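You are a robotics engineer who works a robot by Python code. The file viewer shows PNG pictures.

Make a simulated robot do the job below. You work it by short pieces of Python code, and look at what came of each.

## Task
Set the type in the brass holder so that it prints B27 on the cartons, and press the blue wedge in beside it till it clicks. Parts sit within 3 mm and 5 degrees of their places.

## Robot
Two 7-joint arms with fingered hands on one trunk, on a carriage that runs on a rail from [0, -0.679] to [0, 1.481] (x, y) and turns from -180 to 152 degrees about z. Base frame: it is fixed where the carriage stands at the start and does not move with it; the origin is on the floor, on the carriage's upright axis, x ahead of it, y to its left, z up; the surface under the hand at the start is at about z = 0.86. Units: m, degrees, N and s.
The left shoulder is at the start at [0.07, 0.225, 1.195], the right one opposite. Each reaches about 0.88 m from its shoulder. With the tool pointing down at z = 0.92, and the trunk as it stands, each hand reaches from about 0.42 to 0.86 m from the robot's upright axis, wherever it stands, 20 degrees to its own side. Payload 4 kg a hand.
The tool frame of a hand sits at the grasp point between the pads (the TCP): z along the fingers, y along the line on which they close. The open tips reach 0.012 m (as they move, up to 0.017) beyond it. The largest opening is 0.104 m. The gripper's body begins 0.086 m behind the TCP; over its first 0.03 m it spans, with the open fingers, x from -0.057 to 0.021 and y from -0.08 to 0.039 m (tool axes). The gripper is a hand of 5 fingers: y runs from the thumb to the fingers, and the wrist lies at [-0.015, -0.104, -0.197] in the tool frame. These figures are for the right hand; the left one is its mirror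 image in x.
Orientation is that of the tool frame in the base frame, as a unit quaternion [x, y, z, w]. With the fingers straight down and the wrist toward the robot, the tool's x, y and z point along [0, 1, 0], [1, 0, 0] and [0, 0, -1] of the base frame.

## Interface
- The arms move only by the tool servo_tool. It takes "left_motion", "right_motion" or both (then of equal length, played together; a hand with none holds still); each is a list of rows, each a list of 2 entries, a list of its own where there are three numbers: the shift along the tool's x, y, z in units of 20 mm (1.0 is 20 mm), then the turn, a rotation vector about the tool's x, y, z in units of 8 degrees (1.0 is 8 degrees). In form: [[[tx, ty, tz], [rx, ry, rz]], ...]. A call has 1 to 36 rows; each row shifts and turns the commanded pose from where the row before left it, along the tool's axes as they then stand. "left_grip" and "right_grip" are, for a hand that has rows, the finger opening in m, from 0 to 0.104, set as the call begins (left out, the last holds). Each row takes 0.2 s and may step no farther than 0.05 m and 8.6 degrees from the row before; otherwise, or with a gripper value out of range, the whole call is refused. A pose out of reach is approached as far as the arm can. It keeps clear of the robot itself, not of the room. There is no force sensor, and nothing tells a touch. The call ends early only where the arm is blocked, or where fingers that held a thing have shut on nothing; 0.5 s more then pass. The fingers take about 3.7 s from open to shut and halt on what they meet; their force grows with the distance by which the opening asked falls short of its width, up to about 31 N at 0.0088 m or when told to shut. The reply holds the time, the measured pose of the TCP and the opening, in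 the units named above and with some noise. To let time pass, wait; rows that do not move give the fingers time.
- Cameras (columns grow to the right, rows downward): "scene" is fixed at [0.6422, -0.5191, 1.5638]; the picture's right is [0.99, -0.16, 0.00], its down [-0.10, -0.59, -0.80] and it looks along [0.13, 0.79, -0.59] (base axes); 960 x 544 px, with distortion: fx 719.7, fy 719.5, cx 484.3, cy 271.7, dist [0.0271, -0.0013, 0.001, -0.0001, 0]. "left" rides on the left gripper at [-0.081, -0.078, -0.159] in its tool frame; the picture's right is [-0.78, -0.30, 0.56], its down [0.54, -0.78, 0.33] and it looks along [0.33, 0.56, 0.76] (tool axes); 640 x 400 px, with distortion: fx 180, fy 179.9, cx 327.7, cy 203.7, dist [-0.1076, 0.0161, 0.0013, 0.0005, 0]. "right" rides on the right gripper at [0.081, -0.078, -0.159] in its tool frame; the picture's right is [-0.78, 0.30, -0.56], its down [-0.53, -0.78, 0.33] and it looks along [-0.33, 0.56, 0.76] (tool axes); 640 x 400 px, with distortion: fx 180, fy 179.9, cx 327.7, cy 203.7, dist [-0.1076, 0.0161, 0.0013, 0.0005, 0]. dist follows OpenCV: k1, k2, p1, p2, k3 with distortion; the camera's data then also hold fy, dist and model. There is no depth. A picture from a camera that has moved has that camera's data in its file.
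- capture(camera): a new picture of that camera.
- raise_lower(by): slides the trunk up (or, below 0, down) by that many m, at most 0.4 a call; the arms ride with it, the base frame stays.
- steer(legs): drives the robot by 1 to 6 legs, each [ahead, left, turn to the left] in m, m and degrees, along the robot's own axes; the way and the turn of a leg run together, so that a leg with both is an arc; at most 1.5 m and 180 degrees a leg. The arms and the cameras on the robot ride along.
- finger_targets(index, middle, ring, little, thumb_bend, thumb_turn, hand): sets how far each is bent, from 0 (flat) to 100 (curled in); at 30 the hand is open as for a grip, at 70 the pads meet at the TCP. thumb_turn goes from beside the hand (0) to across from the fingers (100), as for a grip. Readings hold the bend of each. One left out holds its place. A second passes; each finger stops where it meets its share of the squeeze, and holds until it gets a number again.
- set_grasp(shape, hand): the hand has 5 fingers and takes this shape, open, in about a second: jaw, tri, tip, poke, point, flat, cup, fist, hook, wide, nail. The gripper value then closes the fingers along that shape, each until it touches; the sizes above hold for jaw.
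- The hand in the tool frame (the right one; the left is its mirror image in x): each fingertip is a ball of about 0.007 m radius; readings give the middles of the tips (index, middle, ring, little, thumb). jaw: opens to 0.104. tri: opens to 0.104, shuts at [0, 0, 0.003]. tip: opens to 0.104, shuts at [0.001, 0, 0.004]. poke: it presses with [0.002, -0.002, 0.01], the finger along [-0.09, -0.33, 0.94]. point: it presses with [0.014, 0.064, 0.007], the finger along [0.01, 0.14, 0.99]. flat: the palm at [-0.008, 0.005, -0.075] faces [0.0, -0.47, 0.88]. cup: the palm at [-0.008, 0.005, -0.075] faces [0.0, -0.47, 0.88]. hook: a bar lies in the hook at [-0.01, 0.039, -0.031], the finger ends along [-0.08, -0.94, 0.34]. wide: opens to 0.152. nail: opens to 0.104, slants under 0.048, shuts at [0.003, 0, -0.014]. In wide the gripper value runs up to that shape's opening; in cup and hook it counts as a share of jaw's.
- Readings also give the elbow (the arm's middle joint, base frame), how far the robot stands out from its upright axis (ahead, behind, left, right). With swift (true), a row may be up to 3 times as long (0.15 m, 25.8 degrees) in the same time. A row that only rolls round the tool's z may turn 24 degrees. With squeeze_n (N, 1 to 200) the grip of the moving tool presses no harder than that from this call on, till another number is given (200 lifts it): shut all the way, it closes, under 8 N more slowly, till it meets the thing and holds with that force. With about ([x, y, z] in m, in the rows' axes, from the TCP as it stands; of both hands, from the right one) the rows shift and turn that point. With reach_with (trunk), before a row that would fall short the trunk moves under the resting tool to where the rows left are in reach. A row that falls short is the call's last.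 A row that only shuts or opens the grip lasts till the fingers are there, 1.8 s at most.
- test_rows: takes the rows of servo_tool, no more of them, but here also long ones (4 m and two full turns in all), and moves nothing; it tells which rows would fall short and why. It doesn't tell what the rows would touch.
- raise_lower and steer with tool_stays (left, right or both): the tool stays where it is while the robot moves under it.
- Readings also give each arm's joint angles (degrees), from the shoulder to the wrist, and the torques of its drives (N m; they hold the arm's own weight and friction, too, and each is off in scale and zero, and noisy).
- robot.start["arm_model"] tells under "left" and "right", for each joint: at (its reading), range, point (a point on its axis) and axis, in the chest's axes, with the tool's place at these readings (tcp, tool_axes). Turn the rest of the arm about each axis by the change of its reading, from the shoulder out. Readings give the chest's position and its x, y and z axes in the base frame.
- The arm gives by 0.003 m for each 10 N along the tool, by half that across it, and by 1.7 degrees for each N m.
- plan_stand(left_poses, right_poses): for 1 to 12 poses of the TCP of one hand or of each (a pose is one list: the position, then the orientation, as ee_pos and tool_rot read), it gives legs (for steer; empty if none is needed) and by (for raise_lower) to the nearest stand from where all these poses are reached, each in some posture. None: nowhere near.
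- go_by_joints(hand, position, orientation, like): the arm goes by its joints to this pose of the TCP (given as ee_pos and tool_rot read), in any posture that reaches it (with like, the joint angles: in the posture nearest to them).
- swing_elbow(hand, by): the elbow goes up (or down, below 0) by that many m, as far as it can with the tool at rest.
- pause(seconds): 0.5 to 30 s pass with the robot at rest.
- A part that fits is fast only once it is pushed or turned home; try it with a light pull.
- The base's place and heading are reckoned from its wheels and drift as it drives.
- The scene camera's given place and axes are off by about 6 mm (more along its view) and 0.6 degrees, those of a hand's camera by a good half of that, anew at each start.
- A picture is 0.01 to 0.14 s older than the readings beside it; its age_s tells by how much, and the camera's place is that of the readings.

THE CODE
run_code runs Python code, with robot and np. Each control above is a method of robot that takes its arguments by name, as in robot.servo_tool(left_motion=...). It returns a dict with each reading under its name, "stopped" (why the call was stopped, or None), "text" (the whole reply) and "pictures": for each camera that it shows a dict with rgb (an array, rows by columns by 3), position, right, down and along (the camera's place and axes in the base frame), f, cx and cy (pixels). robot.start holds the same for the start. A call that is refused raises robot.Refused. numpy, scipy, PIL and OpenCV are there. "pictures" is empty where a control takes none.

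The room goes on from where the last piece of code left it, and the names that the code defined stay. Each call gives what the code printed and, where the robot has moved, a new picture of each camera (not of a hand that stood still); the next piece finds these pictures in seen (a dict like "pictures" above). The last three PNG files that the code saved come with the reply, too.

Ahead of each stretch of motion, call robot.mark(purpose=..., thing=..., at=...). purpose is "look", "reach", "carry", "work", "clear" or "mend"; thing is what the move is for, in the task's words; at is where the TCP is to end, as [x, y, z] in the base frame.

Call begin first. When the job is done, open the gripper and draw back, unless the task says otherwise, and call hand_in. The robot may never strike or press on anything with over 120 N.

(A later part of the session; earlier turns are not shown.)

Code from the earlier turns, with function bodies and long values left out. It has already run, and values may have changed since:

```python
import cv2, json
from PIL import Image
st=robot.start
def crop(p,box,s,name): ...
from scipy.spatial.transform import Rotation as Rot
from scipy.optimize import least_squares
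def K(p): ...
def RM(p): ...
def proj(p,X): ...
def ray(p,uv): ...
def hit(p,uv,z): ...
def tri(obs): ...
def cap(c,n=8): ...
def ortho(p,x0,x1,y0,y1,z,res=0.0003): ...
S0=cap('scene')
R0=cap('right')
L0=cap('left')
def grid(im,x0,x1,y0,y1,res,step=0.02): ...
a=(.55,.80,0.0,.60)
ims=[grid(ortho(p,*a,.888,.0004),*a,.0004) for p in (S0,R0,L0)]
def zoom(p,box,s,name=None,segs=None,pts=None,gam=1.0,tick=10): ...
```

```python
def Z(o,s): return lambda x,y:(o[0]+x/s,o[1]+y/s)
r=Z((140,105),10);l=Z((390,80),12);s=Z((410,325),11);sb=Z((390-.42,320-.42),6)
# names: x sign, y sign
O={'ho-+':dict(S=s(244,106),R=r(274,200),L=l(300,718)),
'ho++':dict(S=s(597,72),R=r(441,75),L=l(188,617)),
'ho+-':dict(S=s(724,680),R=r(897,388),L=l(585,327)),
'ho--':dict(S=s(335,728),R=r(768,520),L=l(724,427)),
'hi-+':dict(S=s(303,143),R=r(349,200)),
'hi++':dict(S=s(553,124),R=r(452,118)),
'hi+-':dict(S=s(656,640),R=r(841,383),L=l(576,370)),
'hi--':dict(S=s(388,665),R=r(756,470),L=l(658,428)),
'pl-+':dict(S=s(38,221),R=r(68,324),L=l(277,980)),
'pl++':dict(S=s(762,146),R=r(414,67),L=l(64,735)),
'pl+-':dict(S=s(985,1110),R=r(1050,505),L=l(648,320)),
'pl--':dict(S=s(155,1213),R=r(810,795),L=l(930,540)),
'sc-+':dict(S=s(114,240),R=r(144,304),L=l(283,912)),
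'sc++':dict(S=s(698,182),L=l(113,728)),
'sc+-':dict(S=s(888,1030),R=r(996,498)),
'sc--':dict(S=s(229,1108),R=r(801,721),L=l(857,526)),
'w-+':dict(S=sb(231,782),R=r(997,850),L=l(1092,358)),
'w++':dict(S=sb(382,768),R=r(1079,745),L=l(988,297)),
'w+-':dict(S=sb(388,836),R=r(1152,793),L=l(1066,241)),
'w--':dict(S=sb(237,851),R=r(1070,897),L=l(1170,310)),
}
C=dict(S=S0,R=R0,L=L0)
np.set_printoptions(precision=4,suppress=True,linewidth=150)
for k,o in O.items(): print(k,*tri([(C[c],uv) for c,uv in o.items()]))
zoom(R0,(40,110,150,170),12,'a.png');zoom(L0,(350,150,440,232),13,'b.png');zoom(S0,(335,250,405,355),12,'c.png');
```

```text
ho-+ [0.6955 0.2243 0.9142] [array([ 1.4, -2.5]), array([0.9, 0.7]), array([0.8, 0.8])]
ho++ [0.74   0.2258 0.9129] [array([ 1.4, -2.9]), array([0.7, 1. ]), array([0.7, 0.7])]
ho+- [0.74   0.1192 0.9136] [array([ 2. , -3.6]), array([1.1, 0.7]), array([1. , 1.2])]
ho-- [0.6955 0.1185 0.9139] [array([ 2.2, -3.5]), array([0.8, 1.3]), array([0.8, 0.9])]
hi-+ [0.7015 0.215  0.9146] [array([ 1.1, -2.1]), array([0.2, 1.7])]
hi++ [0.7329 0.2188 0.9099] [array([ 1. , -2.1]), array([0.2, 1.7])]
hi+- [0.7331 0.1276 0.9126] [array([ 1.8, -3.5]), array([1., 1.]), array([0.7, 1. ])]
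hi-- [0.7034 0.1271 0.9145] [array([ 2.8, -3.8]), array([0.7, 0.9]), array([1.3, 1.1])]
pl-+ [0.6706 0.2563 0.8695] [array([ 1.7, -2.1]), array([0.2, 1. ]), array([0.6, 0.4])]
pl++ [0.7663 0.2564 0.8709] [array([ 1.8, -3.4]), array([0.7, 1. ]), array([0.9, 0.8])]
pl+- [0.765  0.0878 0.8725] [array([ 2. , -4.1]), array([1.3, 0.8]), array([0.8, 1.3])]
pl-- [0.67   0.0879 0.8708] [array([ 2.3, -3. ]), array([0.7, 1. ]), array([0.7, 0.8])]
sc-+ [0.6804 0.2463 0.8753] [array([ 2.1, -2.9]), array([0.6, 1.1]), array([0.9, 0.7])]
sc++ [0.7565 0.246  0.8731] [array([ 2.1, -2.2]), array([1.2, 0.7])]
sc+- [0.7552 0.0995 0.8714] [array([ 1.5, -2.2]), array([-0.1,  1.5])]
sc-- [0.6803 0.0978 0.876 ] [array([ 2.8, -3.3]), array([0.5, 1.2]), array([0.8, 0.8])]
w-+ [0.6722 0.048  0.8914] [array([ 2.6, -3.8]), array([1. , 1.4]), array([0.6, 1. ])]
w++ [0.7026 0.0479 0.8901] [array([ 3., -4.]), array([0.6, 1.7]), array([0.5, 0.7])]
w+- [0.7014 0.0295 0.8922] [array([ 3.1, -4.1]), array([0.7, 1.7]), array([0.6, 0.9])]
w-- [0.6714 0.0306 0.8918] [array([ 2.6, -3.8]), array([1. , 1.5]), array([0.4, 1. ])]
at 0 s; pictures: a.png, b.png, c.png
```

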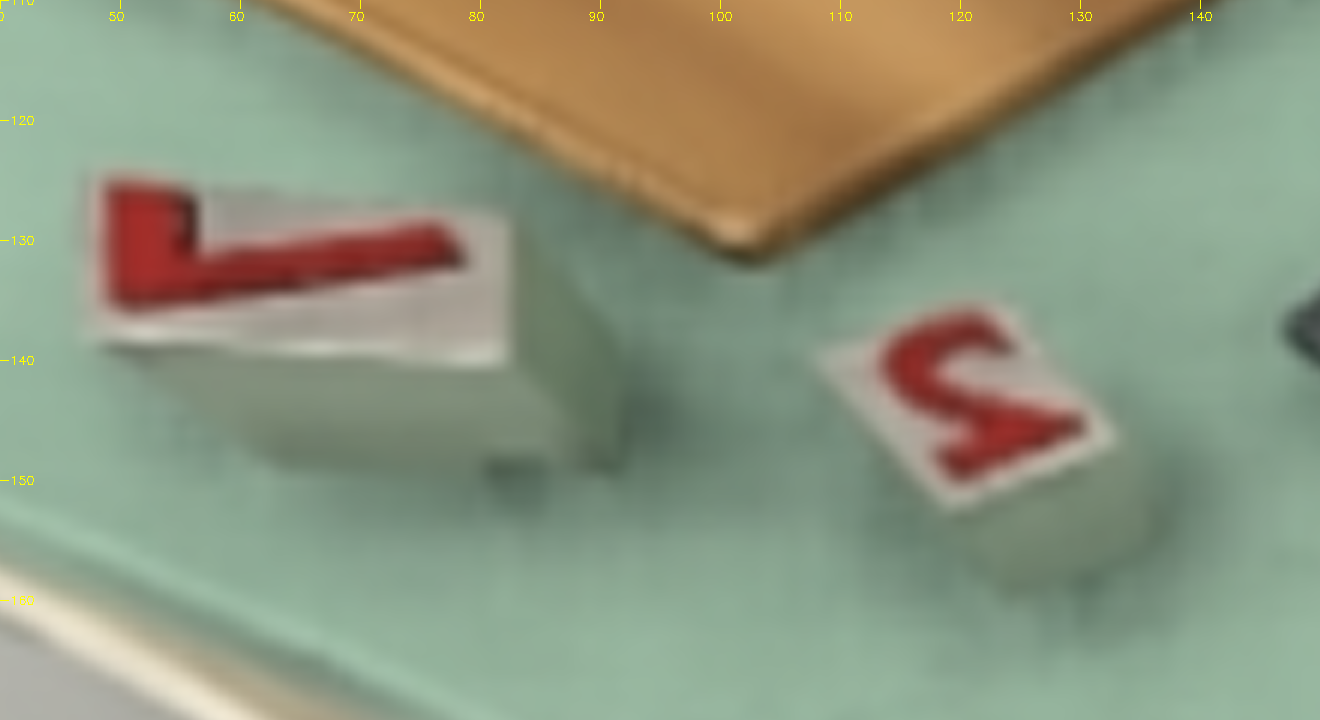

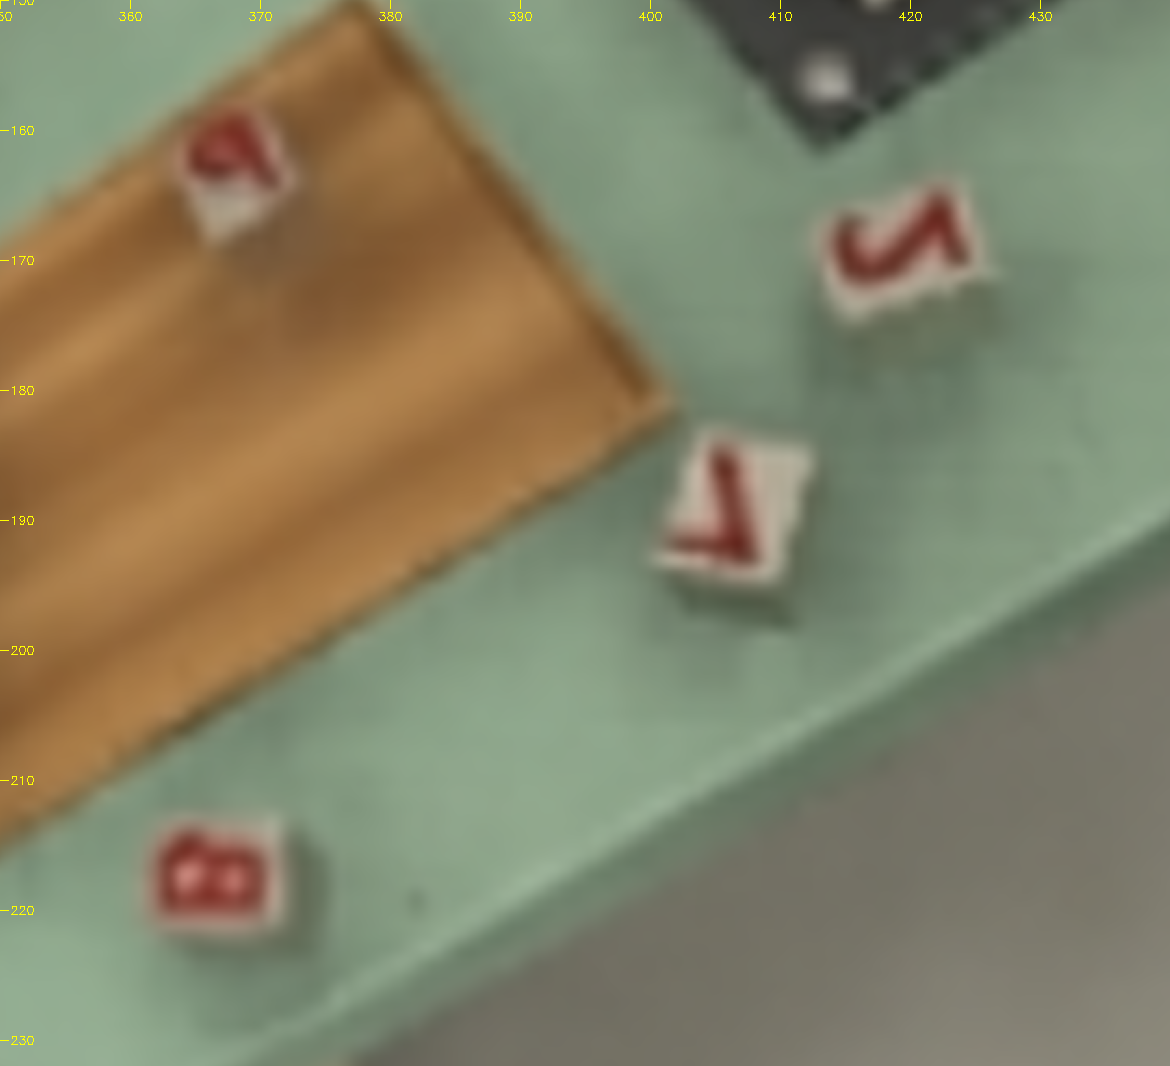

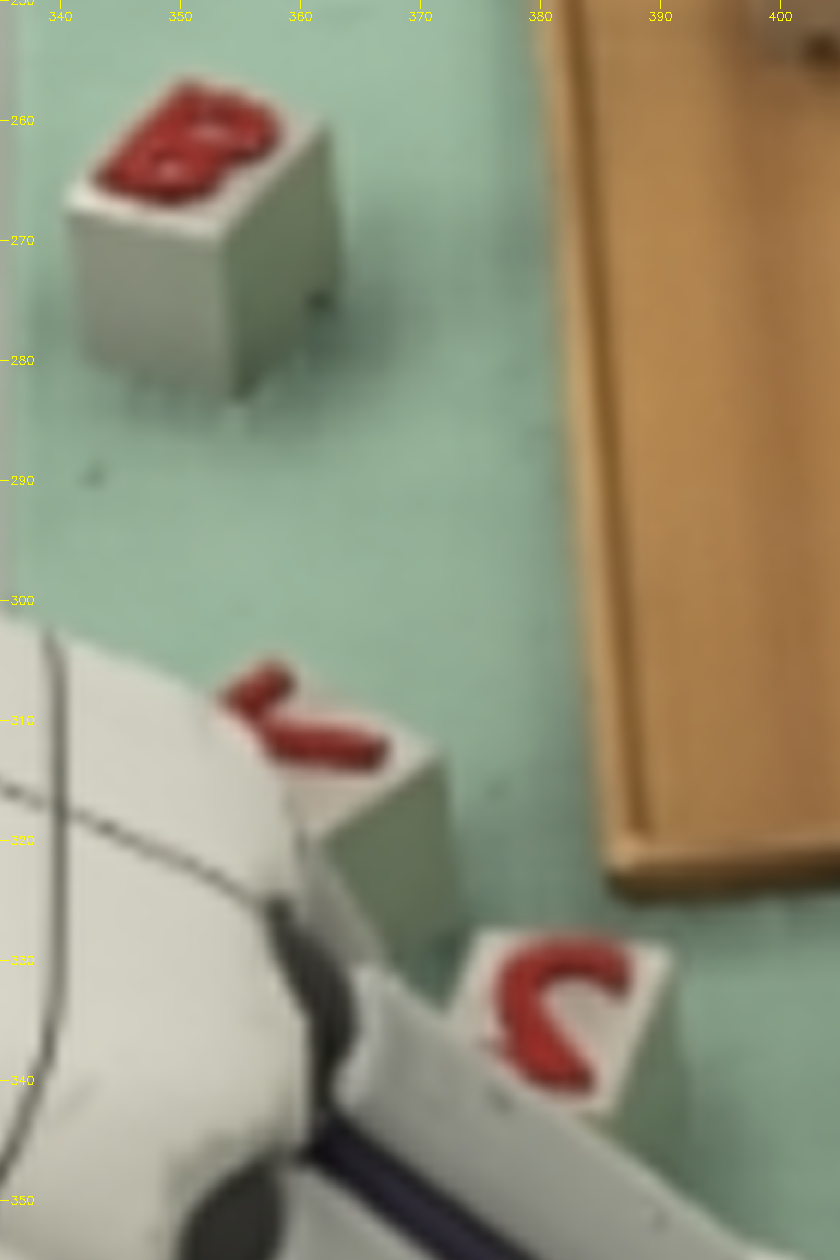

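```python
print([robot.capture(camera='right')['pictures']['right']['position'] for i in range(4)])
print(robot.capture(camera='right').keys())
PAR={};PRI={}
def addp(k,v,sig=None):
    PAR[k]=np.atleast_1d(np.array(v,float))
    if sig is not None: PRI[k]=(PAR[k].copy(),np.array(sig,float))
addp('cS',np.zeros(6),[.004,.004,.007,.007,.007,.007])
addp('cR',np.zeros(6),[.002,.002,.0035,.004,.004,.004])
addp('cL',np.zeros(6),[.002,.002,.0035,.004,.004,.004])
addp('zt',.86,.01)
addp('H',[.717,.172,0]);addp('ho',[.0445,.106,.052]);addp('hi',[.031,.092]);addp('pl',[.095,.168,.008]);addp('sc',[.075,.148,.012])
addp('W',[.687,.039,0]);addp('wd',[.03,.018,.03])
addp('td',[.03,.024,.03])
addp('T7',[.6,.315,np.radians(135)]);addp('T2',[.627,.26,np.radians(75)]);addp('TB',[.588,.445,np.radians(-125)])
def cam(p,c,Q=None):
    Q=Q or PAR; d=Q['c'+c]; R=RM(p); q=dict(p)
    q['position']=p['position']+R.T@d[:3]
    R2=(R.T@Rot.from_rotvec(d[3:]).as_matrix()).T
    if 'id' in p and ('n'+p['id']) in Q:
        e=Q['n'+p['id']]; q['position']=q['position']+e[:3]; R2=R2@Rot.from_rotvec(e[3:]).as_matrix().T
    q['right'],q['down'],q['along']=R2; return q
def loc(pose,x,y,z):
    c,s=np.cos(pose[2]),np.sin(pose[2]); return np.array([pose[0]+c*x-s*y,pose[1]+s*x+c*y,z])
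def pt(k,Q=None):
    Q=Q or PAR
    if k in Q: return Q[k]
    n=k[:-2]; sx=.5 if k[-2]=='+' else -.5; sy=.5 if k[-1]=='+' else -.5; zt=Q['zt'][0]
    if n in('ho','pl','sc'): d=Q[n]; return loc(Q['H'],sx*d[0],sy*d[1],zt+d[2])
    if n=='hi': d=Q[n]; return loc(Q['H'],sx*d[0],sy*d[1],zt+Q['ho'][2])
    if n=='plb': d=Q['pl']; return loc(Q['H'],sx*d[0],sy*d[1],zt)
    if n in('w','wb'): d=Q['wd']; return loc(Q['W'],sx*d[0],sy*d[1],zt+d[2]*(n=='w'))
    if n[0]=='T': d=Q['td']; return loc(Q[n[:2]],sx*d[0],sy*d[1],zt+d[2]*(len(n)==2))
OBS=[]
def addobs(O,C,sig=.5):
    for k,o in O.items():
        for c,uv in o.items(): OBS.append((C[c],c,k,np.array(uv),sig))
addobs(O,C)
addobs({'plb--':dict(S=s(158,1250)),'plb+-':dict(S=s(985,1147)),'wb--':dict(S=sb(243,927)),'wb+-':dict(S=sb(390,912))},C)
r=Z((40,110),12);l=Z((350,150),13);s=Z((335,250),12)
addobs({'T7++':dict(R=r(84,343),L=l(777,585)),'T7+-':dict(R=r(86,175),L=l(648,563)),'T7-+':dict(R=r(510,366),L=l(817,449),S=s(310,845)),'T7--':dict(R=r(513,214),L=l(700,426),S=s(441,745)),
'T7b-+':dict(R=r(620,475)),
'T2++':dict(R=r(809,353),L=l(848,324),S=s(480,929)),'T2+-':dict(R=r(995,299),L=l(808,218),S=s(675,949)),'T2-+':dict(R=r(948,512),L=l(996,277)),'T2--':dict(R=r(1122,438),L=l(955,175),S=s(610,1117)),
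'TB++':dict(S=s(219,240),L=l(283,815)),'TB+-':dict(S=s(63,205),L=l(285,930)),'TB-+':dict(S=s(329,117),L=l(148,825)),'TB--':dict(L=l(146,930)),'TBb++':dict(S=s(234,402)),'TBb+-':dict(S=s(85,362))},C,.6)
EXTRA=[]
def solve(keys=None,verbose=True):
    keys=keys or list(PAR); sz=[len(PAR[k]) for k in keys]
    def un(x):
        Q=dict(PAR);i=0
        for k,n in zip(keys,sz): Q[k]=x[i:i+n]; i+=n
        return Q
    def f(x):
        Q=un(x); res=[]; cc={}
        for p,c,k,uv,sg in OBS:
            cc.setdefault(id(p),[p,c,[],[],[]]); e=cc[id(p)]; e[2].append(pt(k,Q)); e[3].append(uv); e[4].append(sg)
        for p,c,X,uv,sg in cc.values(): res.append(((proj(cam(p,c,Q),np.array(X))-np.array(uv))/np.array(sg)[:,None]).ravel())
        for k,(v,sg) in PRI.items(): res.append((Q[k]-v)/sg)
        for g in EXTRA: res.append(np.ravel(g(Q)))
        return np.concatenate(res)
    o=least_squares(f,np.concatenate([PAR[k] for k in keys]),loss='soft_l1',f_scale=2,x_scale=1e-3)
    PAR.update(un(o.x)); sd=un(np.sqrt(np.diag(np.linalg.pinv(o.jac.T@o.jac))))
    if verbose:
        print('rms',np.sqrt(np.mean(o.fun**2)))
        for k in keys:
            if k[0]!='n': print(k,PAR[k],'+-',sd[k], round(np.degrees(PAR[k][2]),1) if k[0] in 'THW' else '')
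solve()
def TR(r,h): return np.array(r[h+'_ee_pos']),Rot.from_quat(r[h+'_tool_rot']).as_matrix()
def tips(r,h):
    p,R=TR(r,h); return p+np.array(r[h+'_fingertips'])@R.T
zoom(cam(S0,'S'),(230,320,430,440),6,'a.png',pts=tips(st,'right'));
zoom(cam(S0,'S'),(150,40,300,120),6,'b.png',pts=tips(st,'left'));
Sc=cam(S0,'S')
for uv in [(338,215),(598,196),(800,540),(383,210)]: print(hit(Sc,uv,PAR['zt'][0]))
```

```text
[array([0.505 , 0.0157, 1.2572]), array([0.505 , 0.0157, 1.2572]), array([0.505 , 0.0157, 1.2572]), array([0.505 , 0.0157, 1.2572])]
dict_keys(['stopped', 'text', 'taken', 'pictures'])
rms 0.5579457371786593
cS [ 0.003  -0.0017  0.0017  0.0049 -0.0003 -0.0073] +- [0.0033 0.0033 0.0051 0.0031 0.0031 0.0034] 
cR [ 0.001   0.0003 -0.0031 -0.0029 -0.0006  0.0035] +- [0.0018 0.0017 0.0027 0.0035 0.0033 0.0031] 
cL [ 0.0007  0.001   0.0042 -0.0025 -0.0006  0.0014] +- [0.0019 0.0019 0.0028 0.0035 0.0033 0.0028] 
zt [0.8653] +- [0.0039] 
H [ 0.7196  0.1758 -0.0005] +- [0.0028 0.0019 0.0035] -0.0
ho [0.0445 0.107  0.0474] +- [0.0006 0.0009 0.0007] 
hi [0.0302 0.0902] +- [0.0006 0.0009] 
pl [0.0957 0.1691 0.0049] +- [0.0008 0.0013 0.0007] 
sc [0.0759 0.1488 0.0093] +- [0.0008 0.0012 0.0007] 
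W [ 0.6885  0.0426 -0.031 ] +- [0.0026 0.0019 0.0148] -1.8
wd [0.0298 0.0171 0.0241] +- [0.0005 0.0006 0.0008] 
td [0.0294 0.0237 0.0264] +- [0.0004 0.0005 0.0007] 
T7 [0.5985 0.3191 2.3252] +- [0.0025 0.0022 0.0158] 133.2
T2 [0.6271 0.2644 1.2656] +- [0.0025 0.002  0.018 ] 72.5
TB [ 0.5887  0.4467 -2.09  ] +- [0.0026 0.0028 0.0286] -119.7
[0.5642 0.6433 0.8653]
[1.0582 0.6387 0.8653]
[ 1.0625 -0.1126  0.8653]
[0.6467 0.6487 0.8653]
at 0 s; pictures: a.png, b.png
```

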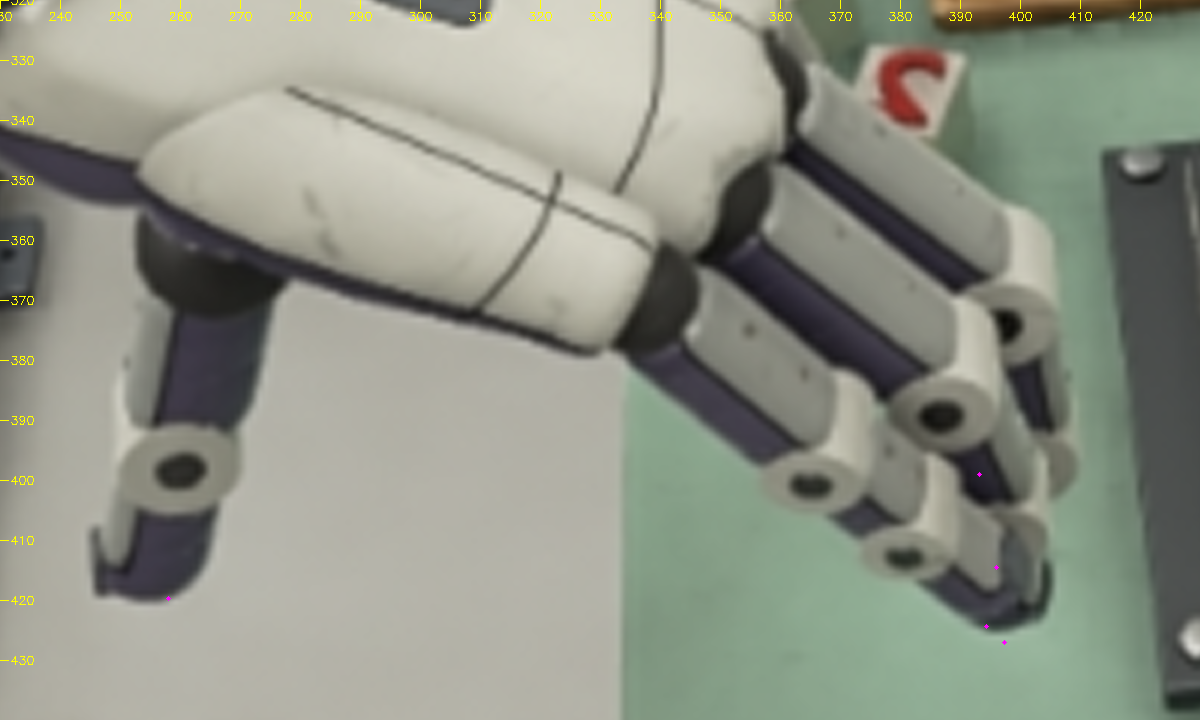

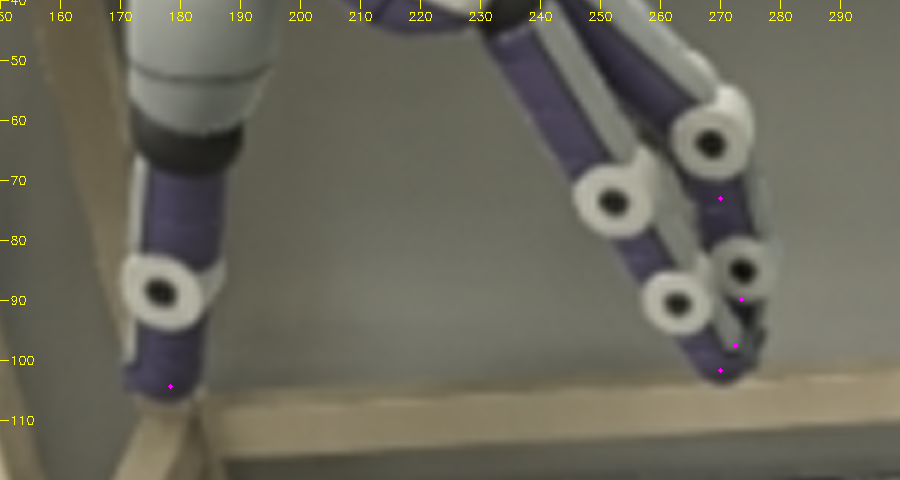

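```python
zoom(R0,(280,160,390,310),8,'a.png',pts=tips(st,'right'));
zoom(L0,(270,165,370,315),8,'b.png',pts=tips(st,'left'));
print(proj(R0,tips(st,'right')),proj(L0,tips(st,'left')))
for h,p in (('right',R0),('left',L0)):
    t,R=TR(st,h); print(R.T@(p['position']-t), RM(p)@R)
```

```text
[[334.0533 195.2529]
 [344.5582 202.4055]
 [355.7106 208.4896]
 [374.5742 211.0663]
 [305.3206 293.3008]] [[319.2003 195.0532]
 [309.4652 201.439 ]
 [297.782  206.8951]
 [280.0302 210.1718]
 [348.5305 293.7159]]
[ 0.0817 -0.0778 -0.1596] [[-0.7769  0.2957 -0.5559]
 [-0.5347 -0.776   0.3344]
 [-0.3325  0.5571  0.761 ]]
[-0.0828 -0.0779 -0.1583] [[-0.777  -0.2958  0.5557]
 [ 0.5339 -0.7774  0.3326]
 [ 0.3336  0.5551  0.762 ]]
at 0 s; pictures: a.png, b.png
```

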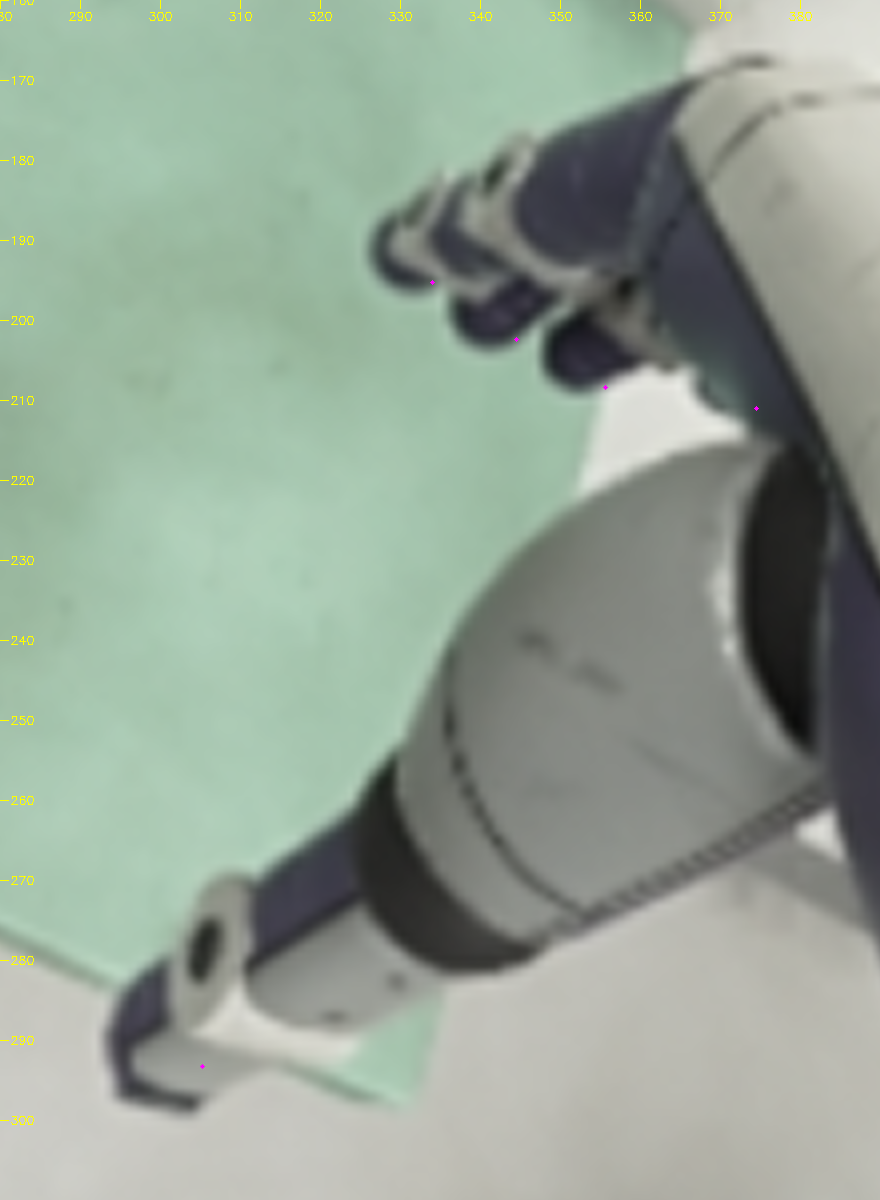

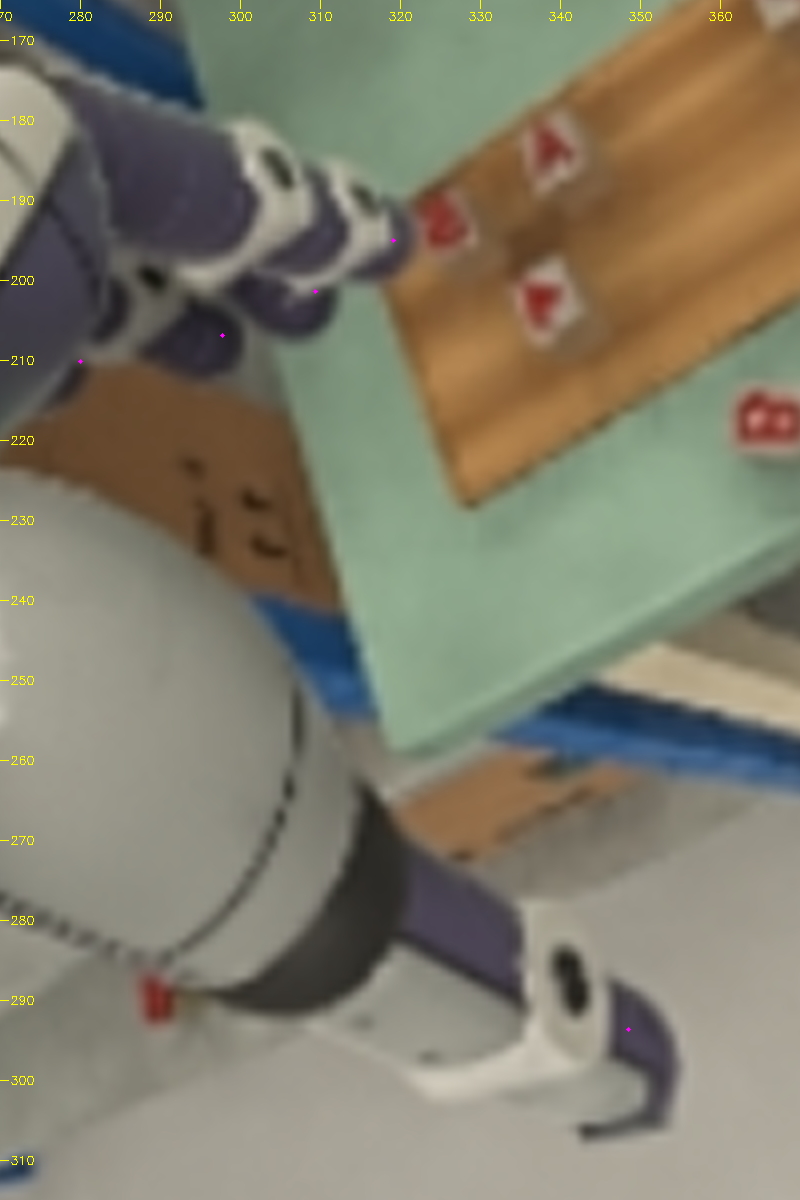

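```python
TC={}
TC['R']=dict(R0,position=np.array([.0813,-.078,-.159]),right=np.array([-.777,.2958,-.5558]),down=np.array([-.5343,-.7767,.3335]),along=np.array([-.333,.556,.7615]))
TC['L']=dict(L0,position=np.array([-.0813,-.078,-.159]),right=np.array([-.777,-.2958,.5558]),down=np.array([.5343,-.7767,.3335]),along=np.array([.333,.556,.7615]))
FIX={}
_pt=pt
def pt(k,Q=None):
    if k in FIX: return FIX[k]
    return _pt(k,Q)
tn=np.array([[.0062,.0585,.003],[-.011,.059,.004],[-.028,.0598,0.0002],[-.043,.057,-.019],[0,-.0592,.002]])
for i in range(5): FIX['fR%d'%i]=tn[i]; FIX['fL%d'%i]=tn[i]*[-1,1,1]
for c,uvs in (('R',[(331.8,191.3),(341.6,198.5),(353,204),(300.8,290)]),('L',[(316.5,195.1),(306.9,202.2),(295.3,207.2),(347.3,298.8)])):
    for i,uv in zip((0,1,2,4),uvs): OBS.append((TC[c],c,'f%s%d'%(c,i),np.array(uv),.7 if i<4 else 1.5))
FIX['s0']=tips(st,'right')[4];FIX['s1']=tips(st,'left')[4];FIX['s2']=tips(st,'left')[0];FIX['s3']=tips(st,'right')[2]
for k,uv in (('s0',(255.5,412.3)),('s1',(177.8,101.5)),('s2',(270.5,99)),('s3',(396.5,417))): OBS.append((S0,'S',k,np.array(uv),1.2))
PRI['cS']=(np.zeros(6),np.array([.006,.006,.009,.01,.01,.01]))
for c in 'RL': PRI['c'+c]=(np.zeros(6),np.array([.003,.003,.005,.006,.006,.006]))
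def reg(p,name):
    p['id']=name; addp('n'+name,np.zeros(6),[.0006]*3+[.0012]*3)
reg(R0,'R0');reg(L0,'L0')
solve()
AM=st['arm_model']
def fk(h,q,chest=np.array([.001,0,1.1946]),cyaw=0):
    m=AM[h]; R=np.eye(3); t=np.zeros(3); pts=[]
    for i in range(7):
        p=np.array(m['point'][i]); a=np.array(m['axis'][i]); a=a/np.linalg.norm(a)
        pts.append(R@p+t)
        Ri=cv2.Rodrigues(a*np.radians(q[i]-m['at'][i]))[0]
        t=R@(p-Ri@p)+t; R=R@Ri
    Rc=cv2.Rodrigues(np.array([0,0,np.radians(cyaw)]))[0]
    return Rc@(R@np.array(m['tcp'])+t)+chest,Rc@R@np.array(m['tool_axes']).T,np.array(pts)@Rc.T+chest
def Rh(deg,tilt=0):
    return Rot.from_euler('z',deg,degrees=True).as_matrix()@np.array([[0,1,0],[1,0,0],[0,0,-1.]])@Rot.from_euler('x',tilt,degrees=True).as_matrix()
def ik(h,p,R,q0,**kw):
    lo,hi=np.array(AM[h]['range']).T; q0=np.clip(q0,lo+1.1,hi-1.1)
    def f(q):
        t,Rr,_=fk(h,q,**kw); return np.concatenate([(t-p)*1000,cv2.Rodrigues(Rr@R.T)[0].ravel()*200,(q-q0)*.01])
    o=least_squares(f,q0,bounds=(lo+1,hi-1)); return o.x,np.linalg.norm(o.fun[:6])
def pose(p,R): return list(map(float,p))+list(map(float,Rot.from_matrix(R).as_quat()))
def rel(p0,R0_,p1,R1): return [list(map(float,R0_.T@(np.array(p1)-p0)/.02)),list(map(float,Rot.from_matrix(R0_.T@R1).as_rotvec(degrees=True)/8))]
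def test(h,r,wps):
    p,R=TR(r,h); rows=[]
    for p1,R1 in wps: rows.append(rel(p,R,p1,R1)); p,R=np.array(p1),R1
    print(h,robot.test_rows(**{h+'_motion':rows})['text'])
for h in ('right','left'):
  for n in ('T7','T2','TB'):
    T=PAR[n]; a=np.degrees(T[2]); print(n)
    test(h,st,[([T[0],T[1],.98],Rh(a)),([T[0],T[1],.885],Rh(a)),([T[0],T[1],.96],Rh(a)),([.72,.19,.96],Rh(0)),([.72,.19,.92],Rh(0))])
```

```text
rms 0.557666822415162
cS [ 0.0052  0.006  -0.002   0.0073 -0.0004 -0.0068] +- [0.0022 0.0028 0.0036 0.0033 0.0028 0.0026] 
cR [ 0.0036  0.0023 -0.0005 -0.0067  0.0011  0.0031] +- [0.001  0.0011 0.0016 0.0043 0.0038 0.0027] 
cL [ 0.0038 -0.0012  0.0058 -0.0021  0.0025  0.0025] +- [0.001  0.001  0.0017 0.0039 0.0037 0.0025] 
zt [0.8618] +- [0.0019] 
H [ 0.7208  0.1709 -0.0013] +- [0.0013 0.0009 0.0028] -0.1
ho [0.0446 0.1074 0.0474] +- [0.0006 0.0007 0.0007] 
hi [0.0303 0.0905] +- [0.0006 0.0007] 
pl [0.0958 0.1697 0.0048] +- [0.0007 0.0008 0.0007] 
sc [0.076  0.1494 0.0092] +- [0.0007 0.0008 0.0007] 
W [ 0.6896  0.0372 -0.0318] +- [0.0012 0.0009 0.0145] -1.8
wd [0.0298 0.0172 0.024 ] +- [0.0005 0.0005 0.0007] 
td [0.0295 0.0238 0.0265] +- [0.0004 0.0004 0.0007] 
T7 [0.5995 0.3149 2.3217] +- [0.0012 0.0012 0.0159] 133.0
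T2 [0.6281 0.2599 1.2633] +- [0.0011 0.0011 0.0179] 72.4
TB [ 0.5897  0.4429 -2.093 ] +- [0.0013 0.0015 0.0286] -119.9
T7
right right hand would fall short: row 1, 2, 3, 4, 5 (row 1: joint 7 at its end (1 is at the shoulder); short by 0.22 m and 74.0 degrees; no clear posture reaches the last pose from here; it does with the tool turned by [21.0, -21.0, 0.0] degrees about the base axes; with reach_with the robot looks for a place from which the rows are in reach)
right fingertips at the last pose, as now bent (base frame): [[0.778, 0.196, 0.918], [0.779, 0.179, 0.917], [0.779, 0.162, 0.921], [0.777, 0.147, 0.94], [0.661, 0.19, 0.919]]
T2
right right hand would fall short: row 1, 2, 3, 4, 5 (row 1: joint 7 at its end (1 is at the shoulder); short by 0.077 m and 16.0 degrees; no clear posture reaches the last pose from here; it does with the tool turned by [21.0, -21.0, 0.0] degrees about the base axes; with reach_with the robot looks for a place from which the rows are in reach)
right fingertips at the last pose, as now bent (base frame): [[0.779, 0.196, 0.918], [0.78, 0.179, 0.917], [0.78, 0.162, 0.921], [0.777, 0.147, 0.94], [0.662, 0.19, 0.919]]
TB
right right hand would fall short: row 1, 2, 3, 4, 5 (row 1: joint 2 at its end (1 is at the shoulder); short by 0.308 m and 71.0 degrees; no clear posture reaches the last pose from here; it does with the tool turned by [21.0, -21.0, 0.0] degrees about the base axes; with reach_with the robot looks for a place from which the rows are in reach)
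right fingertips at the last pose, as now bent (base frame): [[0.779, 0.196, 0.918], [0.78, 0.179, 0.917], [0.78, 0.162, 0.921], [0.778, 0.147, 0.94], [0.662, 0.19, 0.919]]
T7
left every row is in reach
left fingertips at the last pose, as now bent (base frame): [[0.777, 0.184, 0.916], [0.778, 0.201, 0.915], [0.779, 0.218, 0.919], [0.776, 0.233, 0.938], [0.66, 0.19, 0.917]]
T2
left every row is in reach
left fingertips at the last pose, as now bent (base frame): [[0.777, 0.184, 0.916], [0.778, 0.201, 0.915], [0.779, 0.218, 0.919], [0.776, 0.233, 0.938], [0.66, 0.19, 0.917]]
TB
left left hand would fall short: row 2 (row 2: joint 4 at its end (1 is at the shoulder); short by 0.012 m and 0.0 degrees; another posture of the arm reaches the last pose; with reach_with the robot looks for a place from which the rows are in reach)
left fingertips at the last pose, as now bent (base frame): [[0.777, 0.184, 0.916], [0.778, 0.201, 0.915], [0.779, 0.218, 0.919], [0.776, 0.233, 0.938], [0.66, 0.19, 0.917]]
at 0 s; pictures: scene
```

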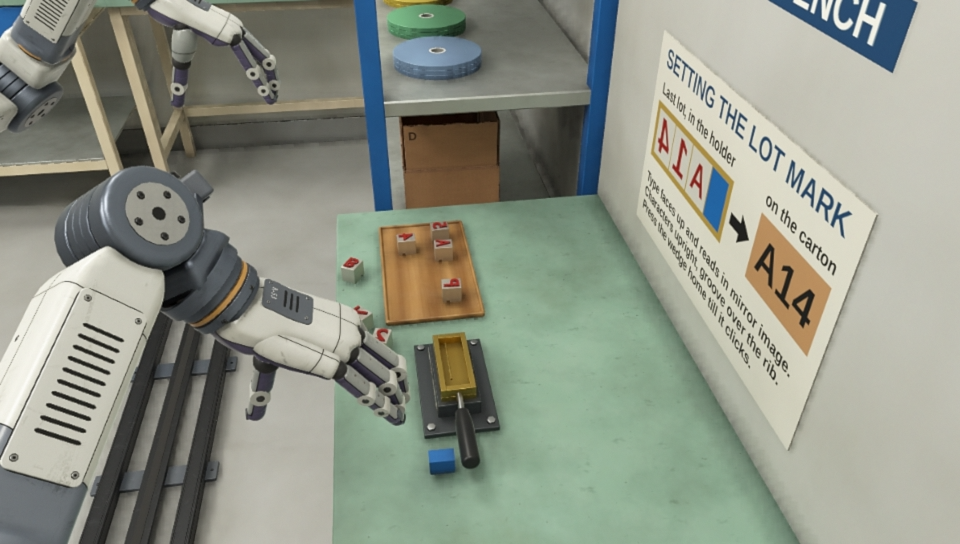

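```python
def seq():
    w=[]
    for n,y in (('T7',.204),('T2',.18),('TB',.156),('W',.134)):
        T=PAR[n]; a=np.degrees(T[2])
        w+=[([T[0],T[1],.96],Rh(a)),([T[0],T[1],.885],Rh(a)),([T[0],T[1],.96],Rh(a)),([.72,y,.96],Rh(0)),([.72,y,.92],Rh(0)),([.72,y,.97],Rh(0))]
    return w
for c in (15,20):
    Rz=Rot.from_euler('z',c,degrees=True).as_matrix()
    test('left',st,[(Rz@np.array(p),Rz@R) for p,R in seq()])
    q=np.array(st['left_joint angles']); p0,Rp,_=fk('left',q,cyaw=-c)
    for i,(p,R) in enumerate(seq()):
        for t in np.linspace(0,1,7)[1:]:
            q,e=ik('left',p0+(np.array(p)-p0)*t,Rp@Rot.from_rotvec(Rot.from_matrix(Rp.T@R).as_rotvec()*t).as_matrix(),q,cyaw=-c)
        p0,Rp=np.array(p),R
        if i%3==1: print(np.round(q),round(e,1),fk('left',q,cyaw=-c)[2][[3,5]].ravel())
```

```text
left every row is in reach
left fingertips at the last pose, as now bent (base frame): [[0.717, 0.325, 0.966], [0.714, 0.342, 0.965], [0.711, 0.358, 0.969], [0.704, 0.372, 0.988], [0.603, 0.3, 0.967]]
[  99.   50. -125.   76.   97. -101.  170.] 0.0 [0.4132 0.3823 1.2175 0.6598 0.2283 1.0822]
[ 102.   57. -120.   90.   62.  -47.   64.] 0.0 [0.3873 0.4165 1.2255 0.6156 0.219  1.1173]
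[ 102.   52. -127.   96.   67.  -88.  136.] 0.0 [0.4071 0.3896 1.2294 0.5822 0.1648 1.0822]
[  97.   56. -113.   90.   59.  -51.   65.] 0.0 [0.3952 0.4083 1.2109 0.6156 0.195  1.1173]
[  74.   66.  -89.   42.  123. -101. -130.] 0.0 [0.3508 0.4525 1.1533 0.6548 0.526  1.0822]
[ 82.  55. -91.  90.  53. -61.  61.] 0.0 [0.3984 0.4024 1.1633 0.6156 0.171  1.1173]
[ 79.  41. -93.  90.  45. -66.  74.] 0.0 [0.4358 0.3326 1.1423 0.5857 0.0555 1.0823]
[ 79.  52. -87.  89.  51. -64.  62.] 0.0 [0.4061 0.3894 1.1515 0.6156 0.149  1.1173]
left every row is in reach
left fingertips at the last pose, as now bent (base frame): [[0.686, 0.386, 0.966], [0.682, 0.403, 0.965], [0.677, 0.419, 0.969], [0.669, 0.432, 0.988], [0.574, 0.352, 0.967]]
[ 109.   54. -142.   81.  103.  -94.  170.] 0.0 [0.4256 0.3711 1.2483 0.6598 0.2283 1.0822]
[ 113.   63. -135.   94.   62.  -44.   68.] 0.0 [0.3946 0.4119 1.247  0.6156 0.219  1.1173]
[ 107.   59. -133.  100.   67.  -87.  138.] 0.0 [0.4144 0.3898 1.2374 0.5822 0.1648 1.0822]
[ 103.   63. -120.   94.   58.  -50.   67.] 0.0 [0.4008 0.4093 1.2212 0.6156 0.195  1.1173]
[  78.   74.  -99.   46.  130.  -98. -132.] 0.0 [0.3547 0.4537 1.1694 0.6548 0.526  1.0822]
[  88.   63. -101.   94.   54.  -58.   65.] 0.0 [0.4064 0.4042 1.1858 0.6156 0.171  1.1173]
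[ 81.  49. -97.  95.  46. -65.  78.] 0.0 [0.4482 0.3355 1.1567 0.5857 0.0555 1.0823]
[ 79.  60. -88.  94.  51. -63.  64.] 0.0 [0.4126 0.3936 1.1598 0.6156 0.149  1.1173]
at 0 s; pictures: scene
```

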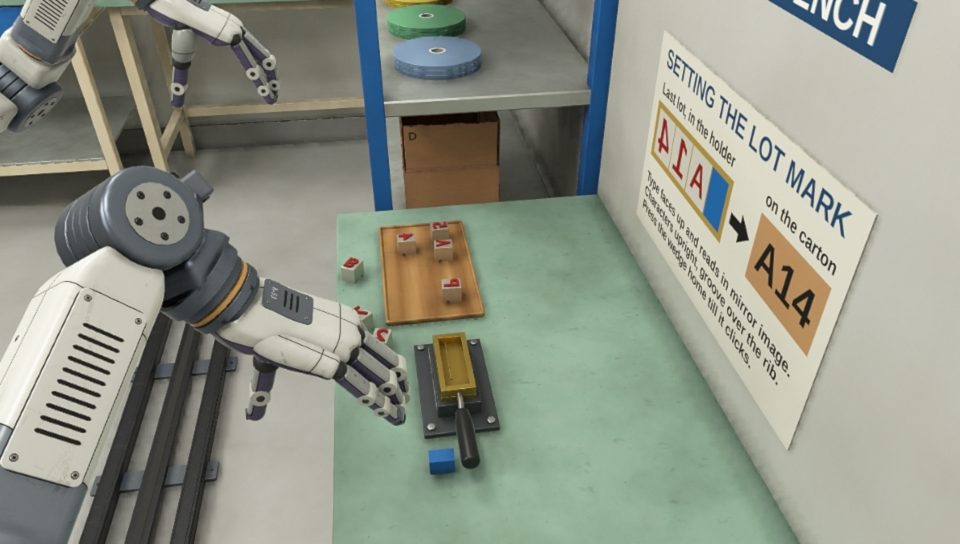

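```python
robot.mark(purpose='reach',thing='type 7',at=[.5995,.3149,.89])
r1=robot.steer(legs=[[0,0,-14]]); print(r1['stopped'])
cur=robot.set_grasp(shape='tri',hand='left'); print(cur['text'])
```

```text
None
time_s: 2.3
left_ee_pos: [0.5429, 0.3033, 1.1814]
left_tool_rot: [0.788, 0.616, 0.0, 0.0]
left_opening: 0.102
left_shape: tri
left_bend: [31.0, 30.0, 92.0, 92.0, 30.0, 97.0]
left_fingertips: [[-0.0077, 0.058, 0.0025], [0.0098, 0.059, 0.0036], [0.0252, -0.0087, -0.0494], [0.036, -0.0101, -0.054], [-0.0001, -0.0586, 0.0019]]
left_joint angles: [51.9, 77.1, -9.7, 112.9, 80.5, -99.8, 24.8]
left_joint torques: [8.48, 8.22, 4.95, -0.1, -0.25, 0.66, 0.05]
left_elbow: [0.2707, 0.5035, 1.1609]
right_ee_pos: [0.5489, -0.2048, 1.0983]
right_tool_rot: [0.788, 0.616, -0.001, 0.001]
right_opening: 0.1036
right_shape: jaw
right_bend: [30.0, 30.0, 30.0, 30.0, 30.0, 97.0]
right_fingertips: [[0.0066, 0.0576, 0.0031], [-0.0113, 0.0589, 0.004], [-0.0284, 0.0592, 0.0011], [-0.0433, 0.0571, -0.0188], [-0.0002, -0.0581, 0.0025]]
right_joint angles: [84.9, 26.9, -66.1, 102.6, -125.9, 98.7, -115.2]
right_joint torques: [18.35, 0.33, 7.32, -0.85, -0.63, -0.23, 0.13]
right_elbow: [0.2806, -0.4419, 1.1732]
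trunk travel left (down, up): [-0.69, 0.25]
robot x, y, heading: [0.0003, 0.0007, -14.0]
stands out: [0.659, 0.533, 1.681, 0.903]
chest position: [-0.0005, -0.0008, 1.1941]
chest axes: [[0.9705, -0.2413, 0.0], [0.2413, 0.9705, 0.0001], [0.0, -0.0001, 1.0]]
at 2 s; pictures: scene, right, left
```

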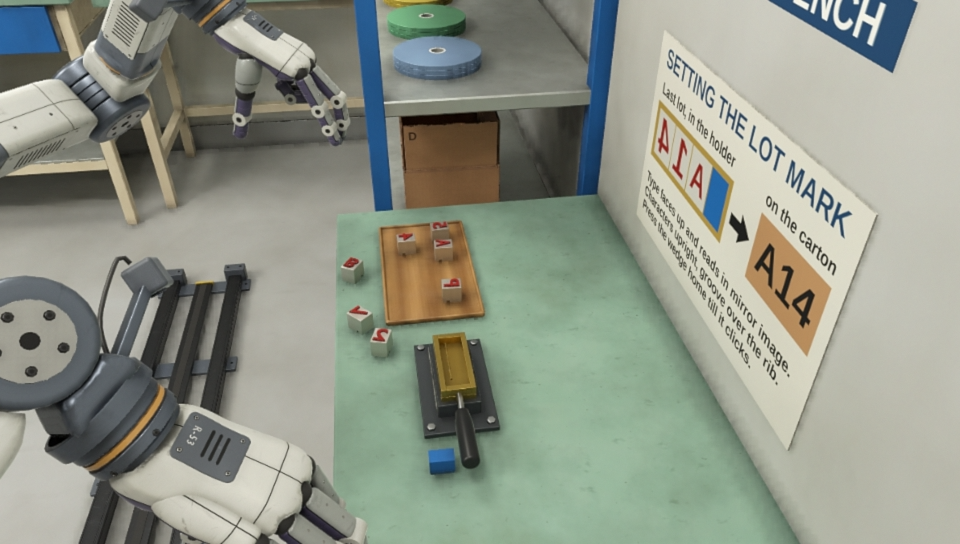

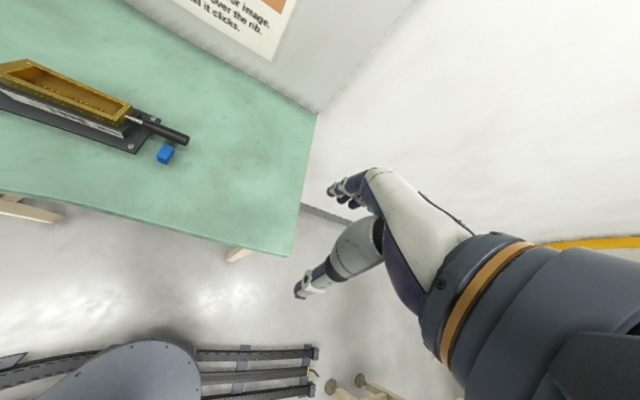

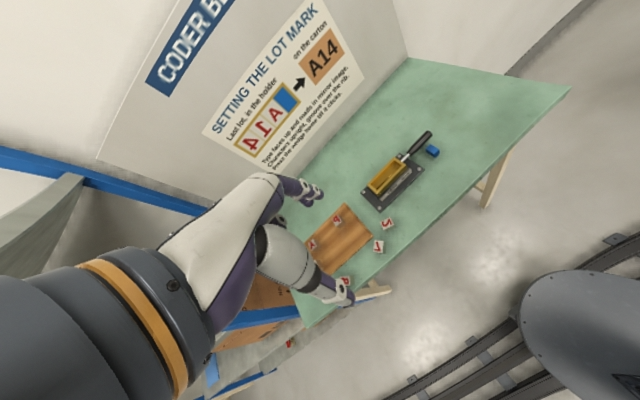

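```python
S1=cap('scene');L1=cap('left');R1=cap('right')
def toolfromcam(p,c='L'):
    R=RM(p).T@RM(TC[c]); return p['position']-R@TC[c]['position'],R
print(toolfromcam(L1)[0],r1['left_ee_pos'],cur['left_ee_pos'])
CMD=[np.mean([toolfromcam(L1)[0],r1['left_ee_pos'],cur['left_ee_pos']],0),Rh(-14)]
LOG=[]
def mkrows(path):
    p,R=CMD; rows=[]
    for p1,R1_ in path: rows.append(rel(p,R,p1,R1_)); p,R=np.array(p1),R1_
    return rows
def line(p1,R1_,n,start=None,ease=True):
    p,R=start or CMD; rv=Rot.from_matrix(R.T@R1_).as_rotvec(); out=[]
    for t in np.linspace(0,1,n+1)[1:]:
        if ease: t=.35*t+.65*(3*t*t-2*t**3)
        out.append((p+(np.array(p1)-p)*t,R@Rot.from_rotvec(rv*t).as_matrix()))
    return out
def head(R): return np.degrees(np.arctan2(R[1,1],R[0,1]))
def run(path,grip=None,**kw):
    global cur
    if grip is not None: kw['left_grip']=grip
    cur=robot.servo_tool(left_motion=mkrows(path),**kw)
    CMD[0],CMD[1]=np.array(path[-1][0],float),path[-1][1]
    p,R=TR(cur,'left'); LOG.append((CMD[0].copy(),CMD[1].copy(),{k:v for k,v in cur.items() if k!='pictures'}))
    print('stopped',cur['stopped'],'| t',cur['time_s'],'cmd',CMD[0],'meas-cmd mm',np.round((p-CMD[0])*1000,1),'rot err',np.round(Rot.from_matrix(R@CMD[1].T).as_rotvec(degrees=True),2),'open',cur['left_opening'])
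    print(' tips',np.array(cur['left_fingertips'])[[0,1,4]].tolist(),'q',cur['left_joint angles'],'tq',cur['left_joint torques'],'chest',cur['chest position'])
    return cur
XO=.0015
def gpose(T,z,xo=XO):
    R=Rh(np.degrees(T[2])); return np.array([T[0],T[1],z])-R[:,0]*xo,R
path=line(*gpose(PAR['T7'],.925),25)
print(robot.test_rows(left_motion=mkrows(path+line(*gpose(PAR['T7'],.885),2,start=path[-1])))['text'])
run(path,grip=.046);
L2=cap('left');S2=cap('scene')
```

```text
[0.543  0.3042 1.1837] [0.5443, 0.3054, 1.1812] [0.5429, 0.3033, 1.1814]
every row is in reach
left fingertips at the last pose, as now bent (base frame): [[0.566, 0.364, 0.883], [0.553, 0.353, 0.882], [0.587, 0.293, 0.936], [0.581, 0.284, 0.941], [0.64, 0.273, 0.884]]
stopped None | t 7.7 cmd [0.6006 0.3159 0.925 ] meas-cmd mm [-0.2 -0.7 -0.7] rot err [ 0.26 -0.02  0.05] open 0.0464
 tips [[-0.0094, 0.0302, 0.004], [0.008, 0.0298, 0.0023], [0.0001, -0.0307, 0.0036]] q [96.2, 51.7, -113.0, 76.2, 91.4, -110.0, 169.4] tq [15.3, -1.92, 5.18, -0.85, -0.05, -0.68, 0.01] chest [-0.0003, -0.0008, 1.1942]
at 8 s; pictures: scene, left
```

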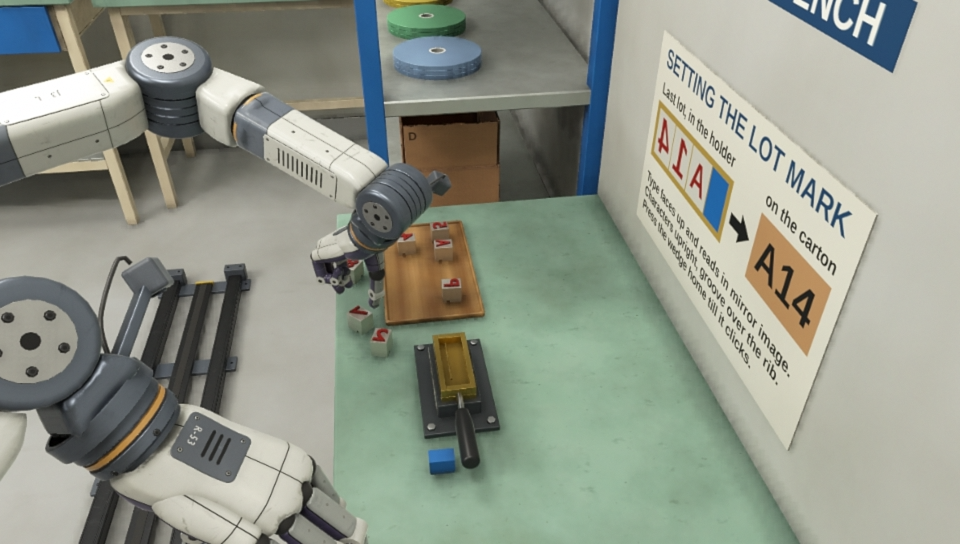

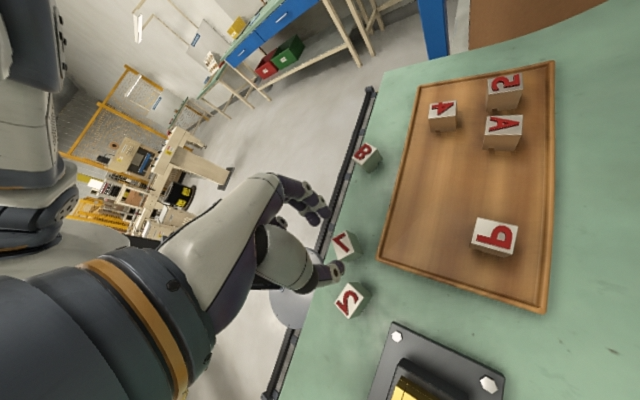

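```python
def rect(n): 
    k=[pt(n+s) for s in('++','+-','--','-+')]; return [(k[i],k[(i+1)%4]) for i in range(4)]
def box(n): return rect(n)+rect(n+'b')+[(pt(n+s),pt(n+'b'+s)) for s in('++','+-','--','-+')]
def corners(ns): return [pt(n+s) for n in ns for s in('++','+-','--','-+')]
cs=corners(['T7','T2','TB','T7b','T2b','TBb','ho','hi','pl','sc','w'])
zoom(cam(L2,'L'),(300,195,390,325),10,'a.png',pts=cs+list(tips(cur,'left')));
zoom(cam(L2,'L'),(365,310,515,400),8,'b.png',pts=cs);
zoom(cam(S1,'S'),(335,295,405,365),14,'c.png',pts=cs);
```

```text
at 8 s; pictures: a.png, b.png, c.png
```

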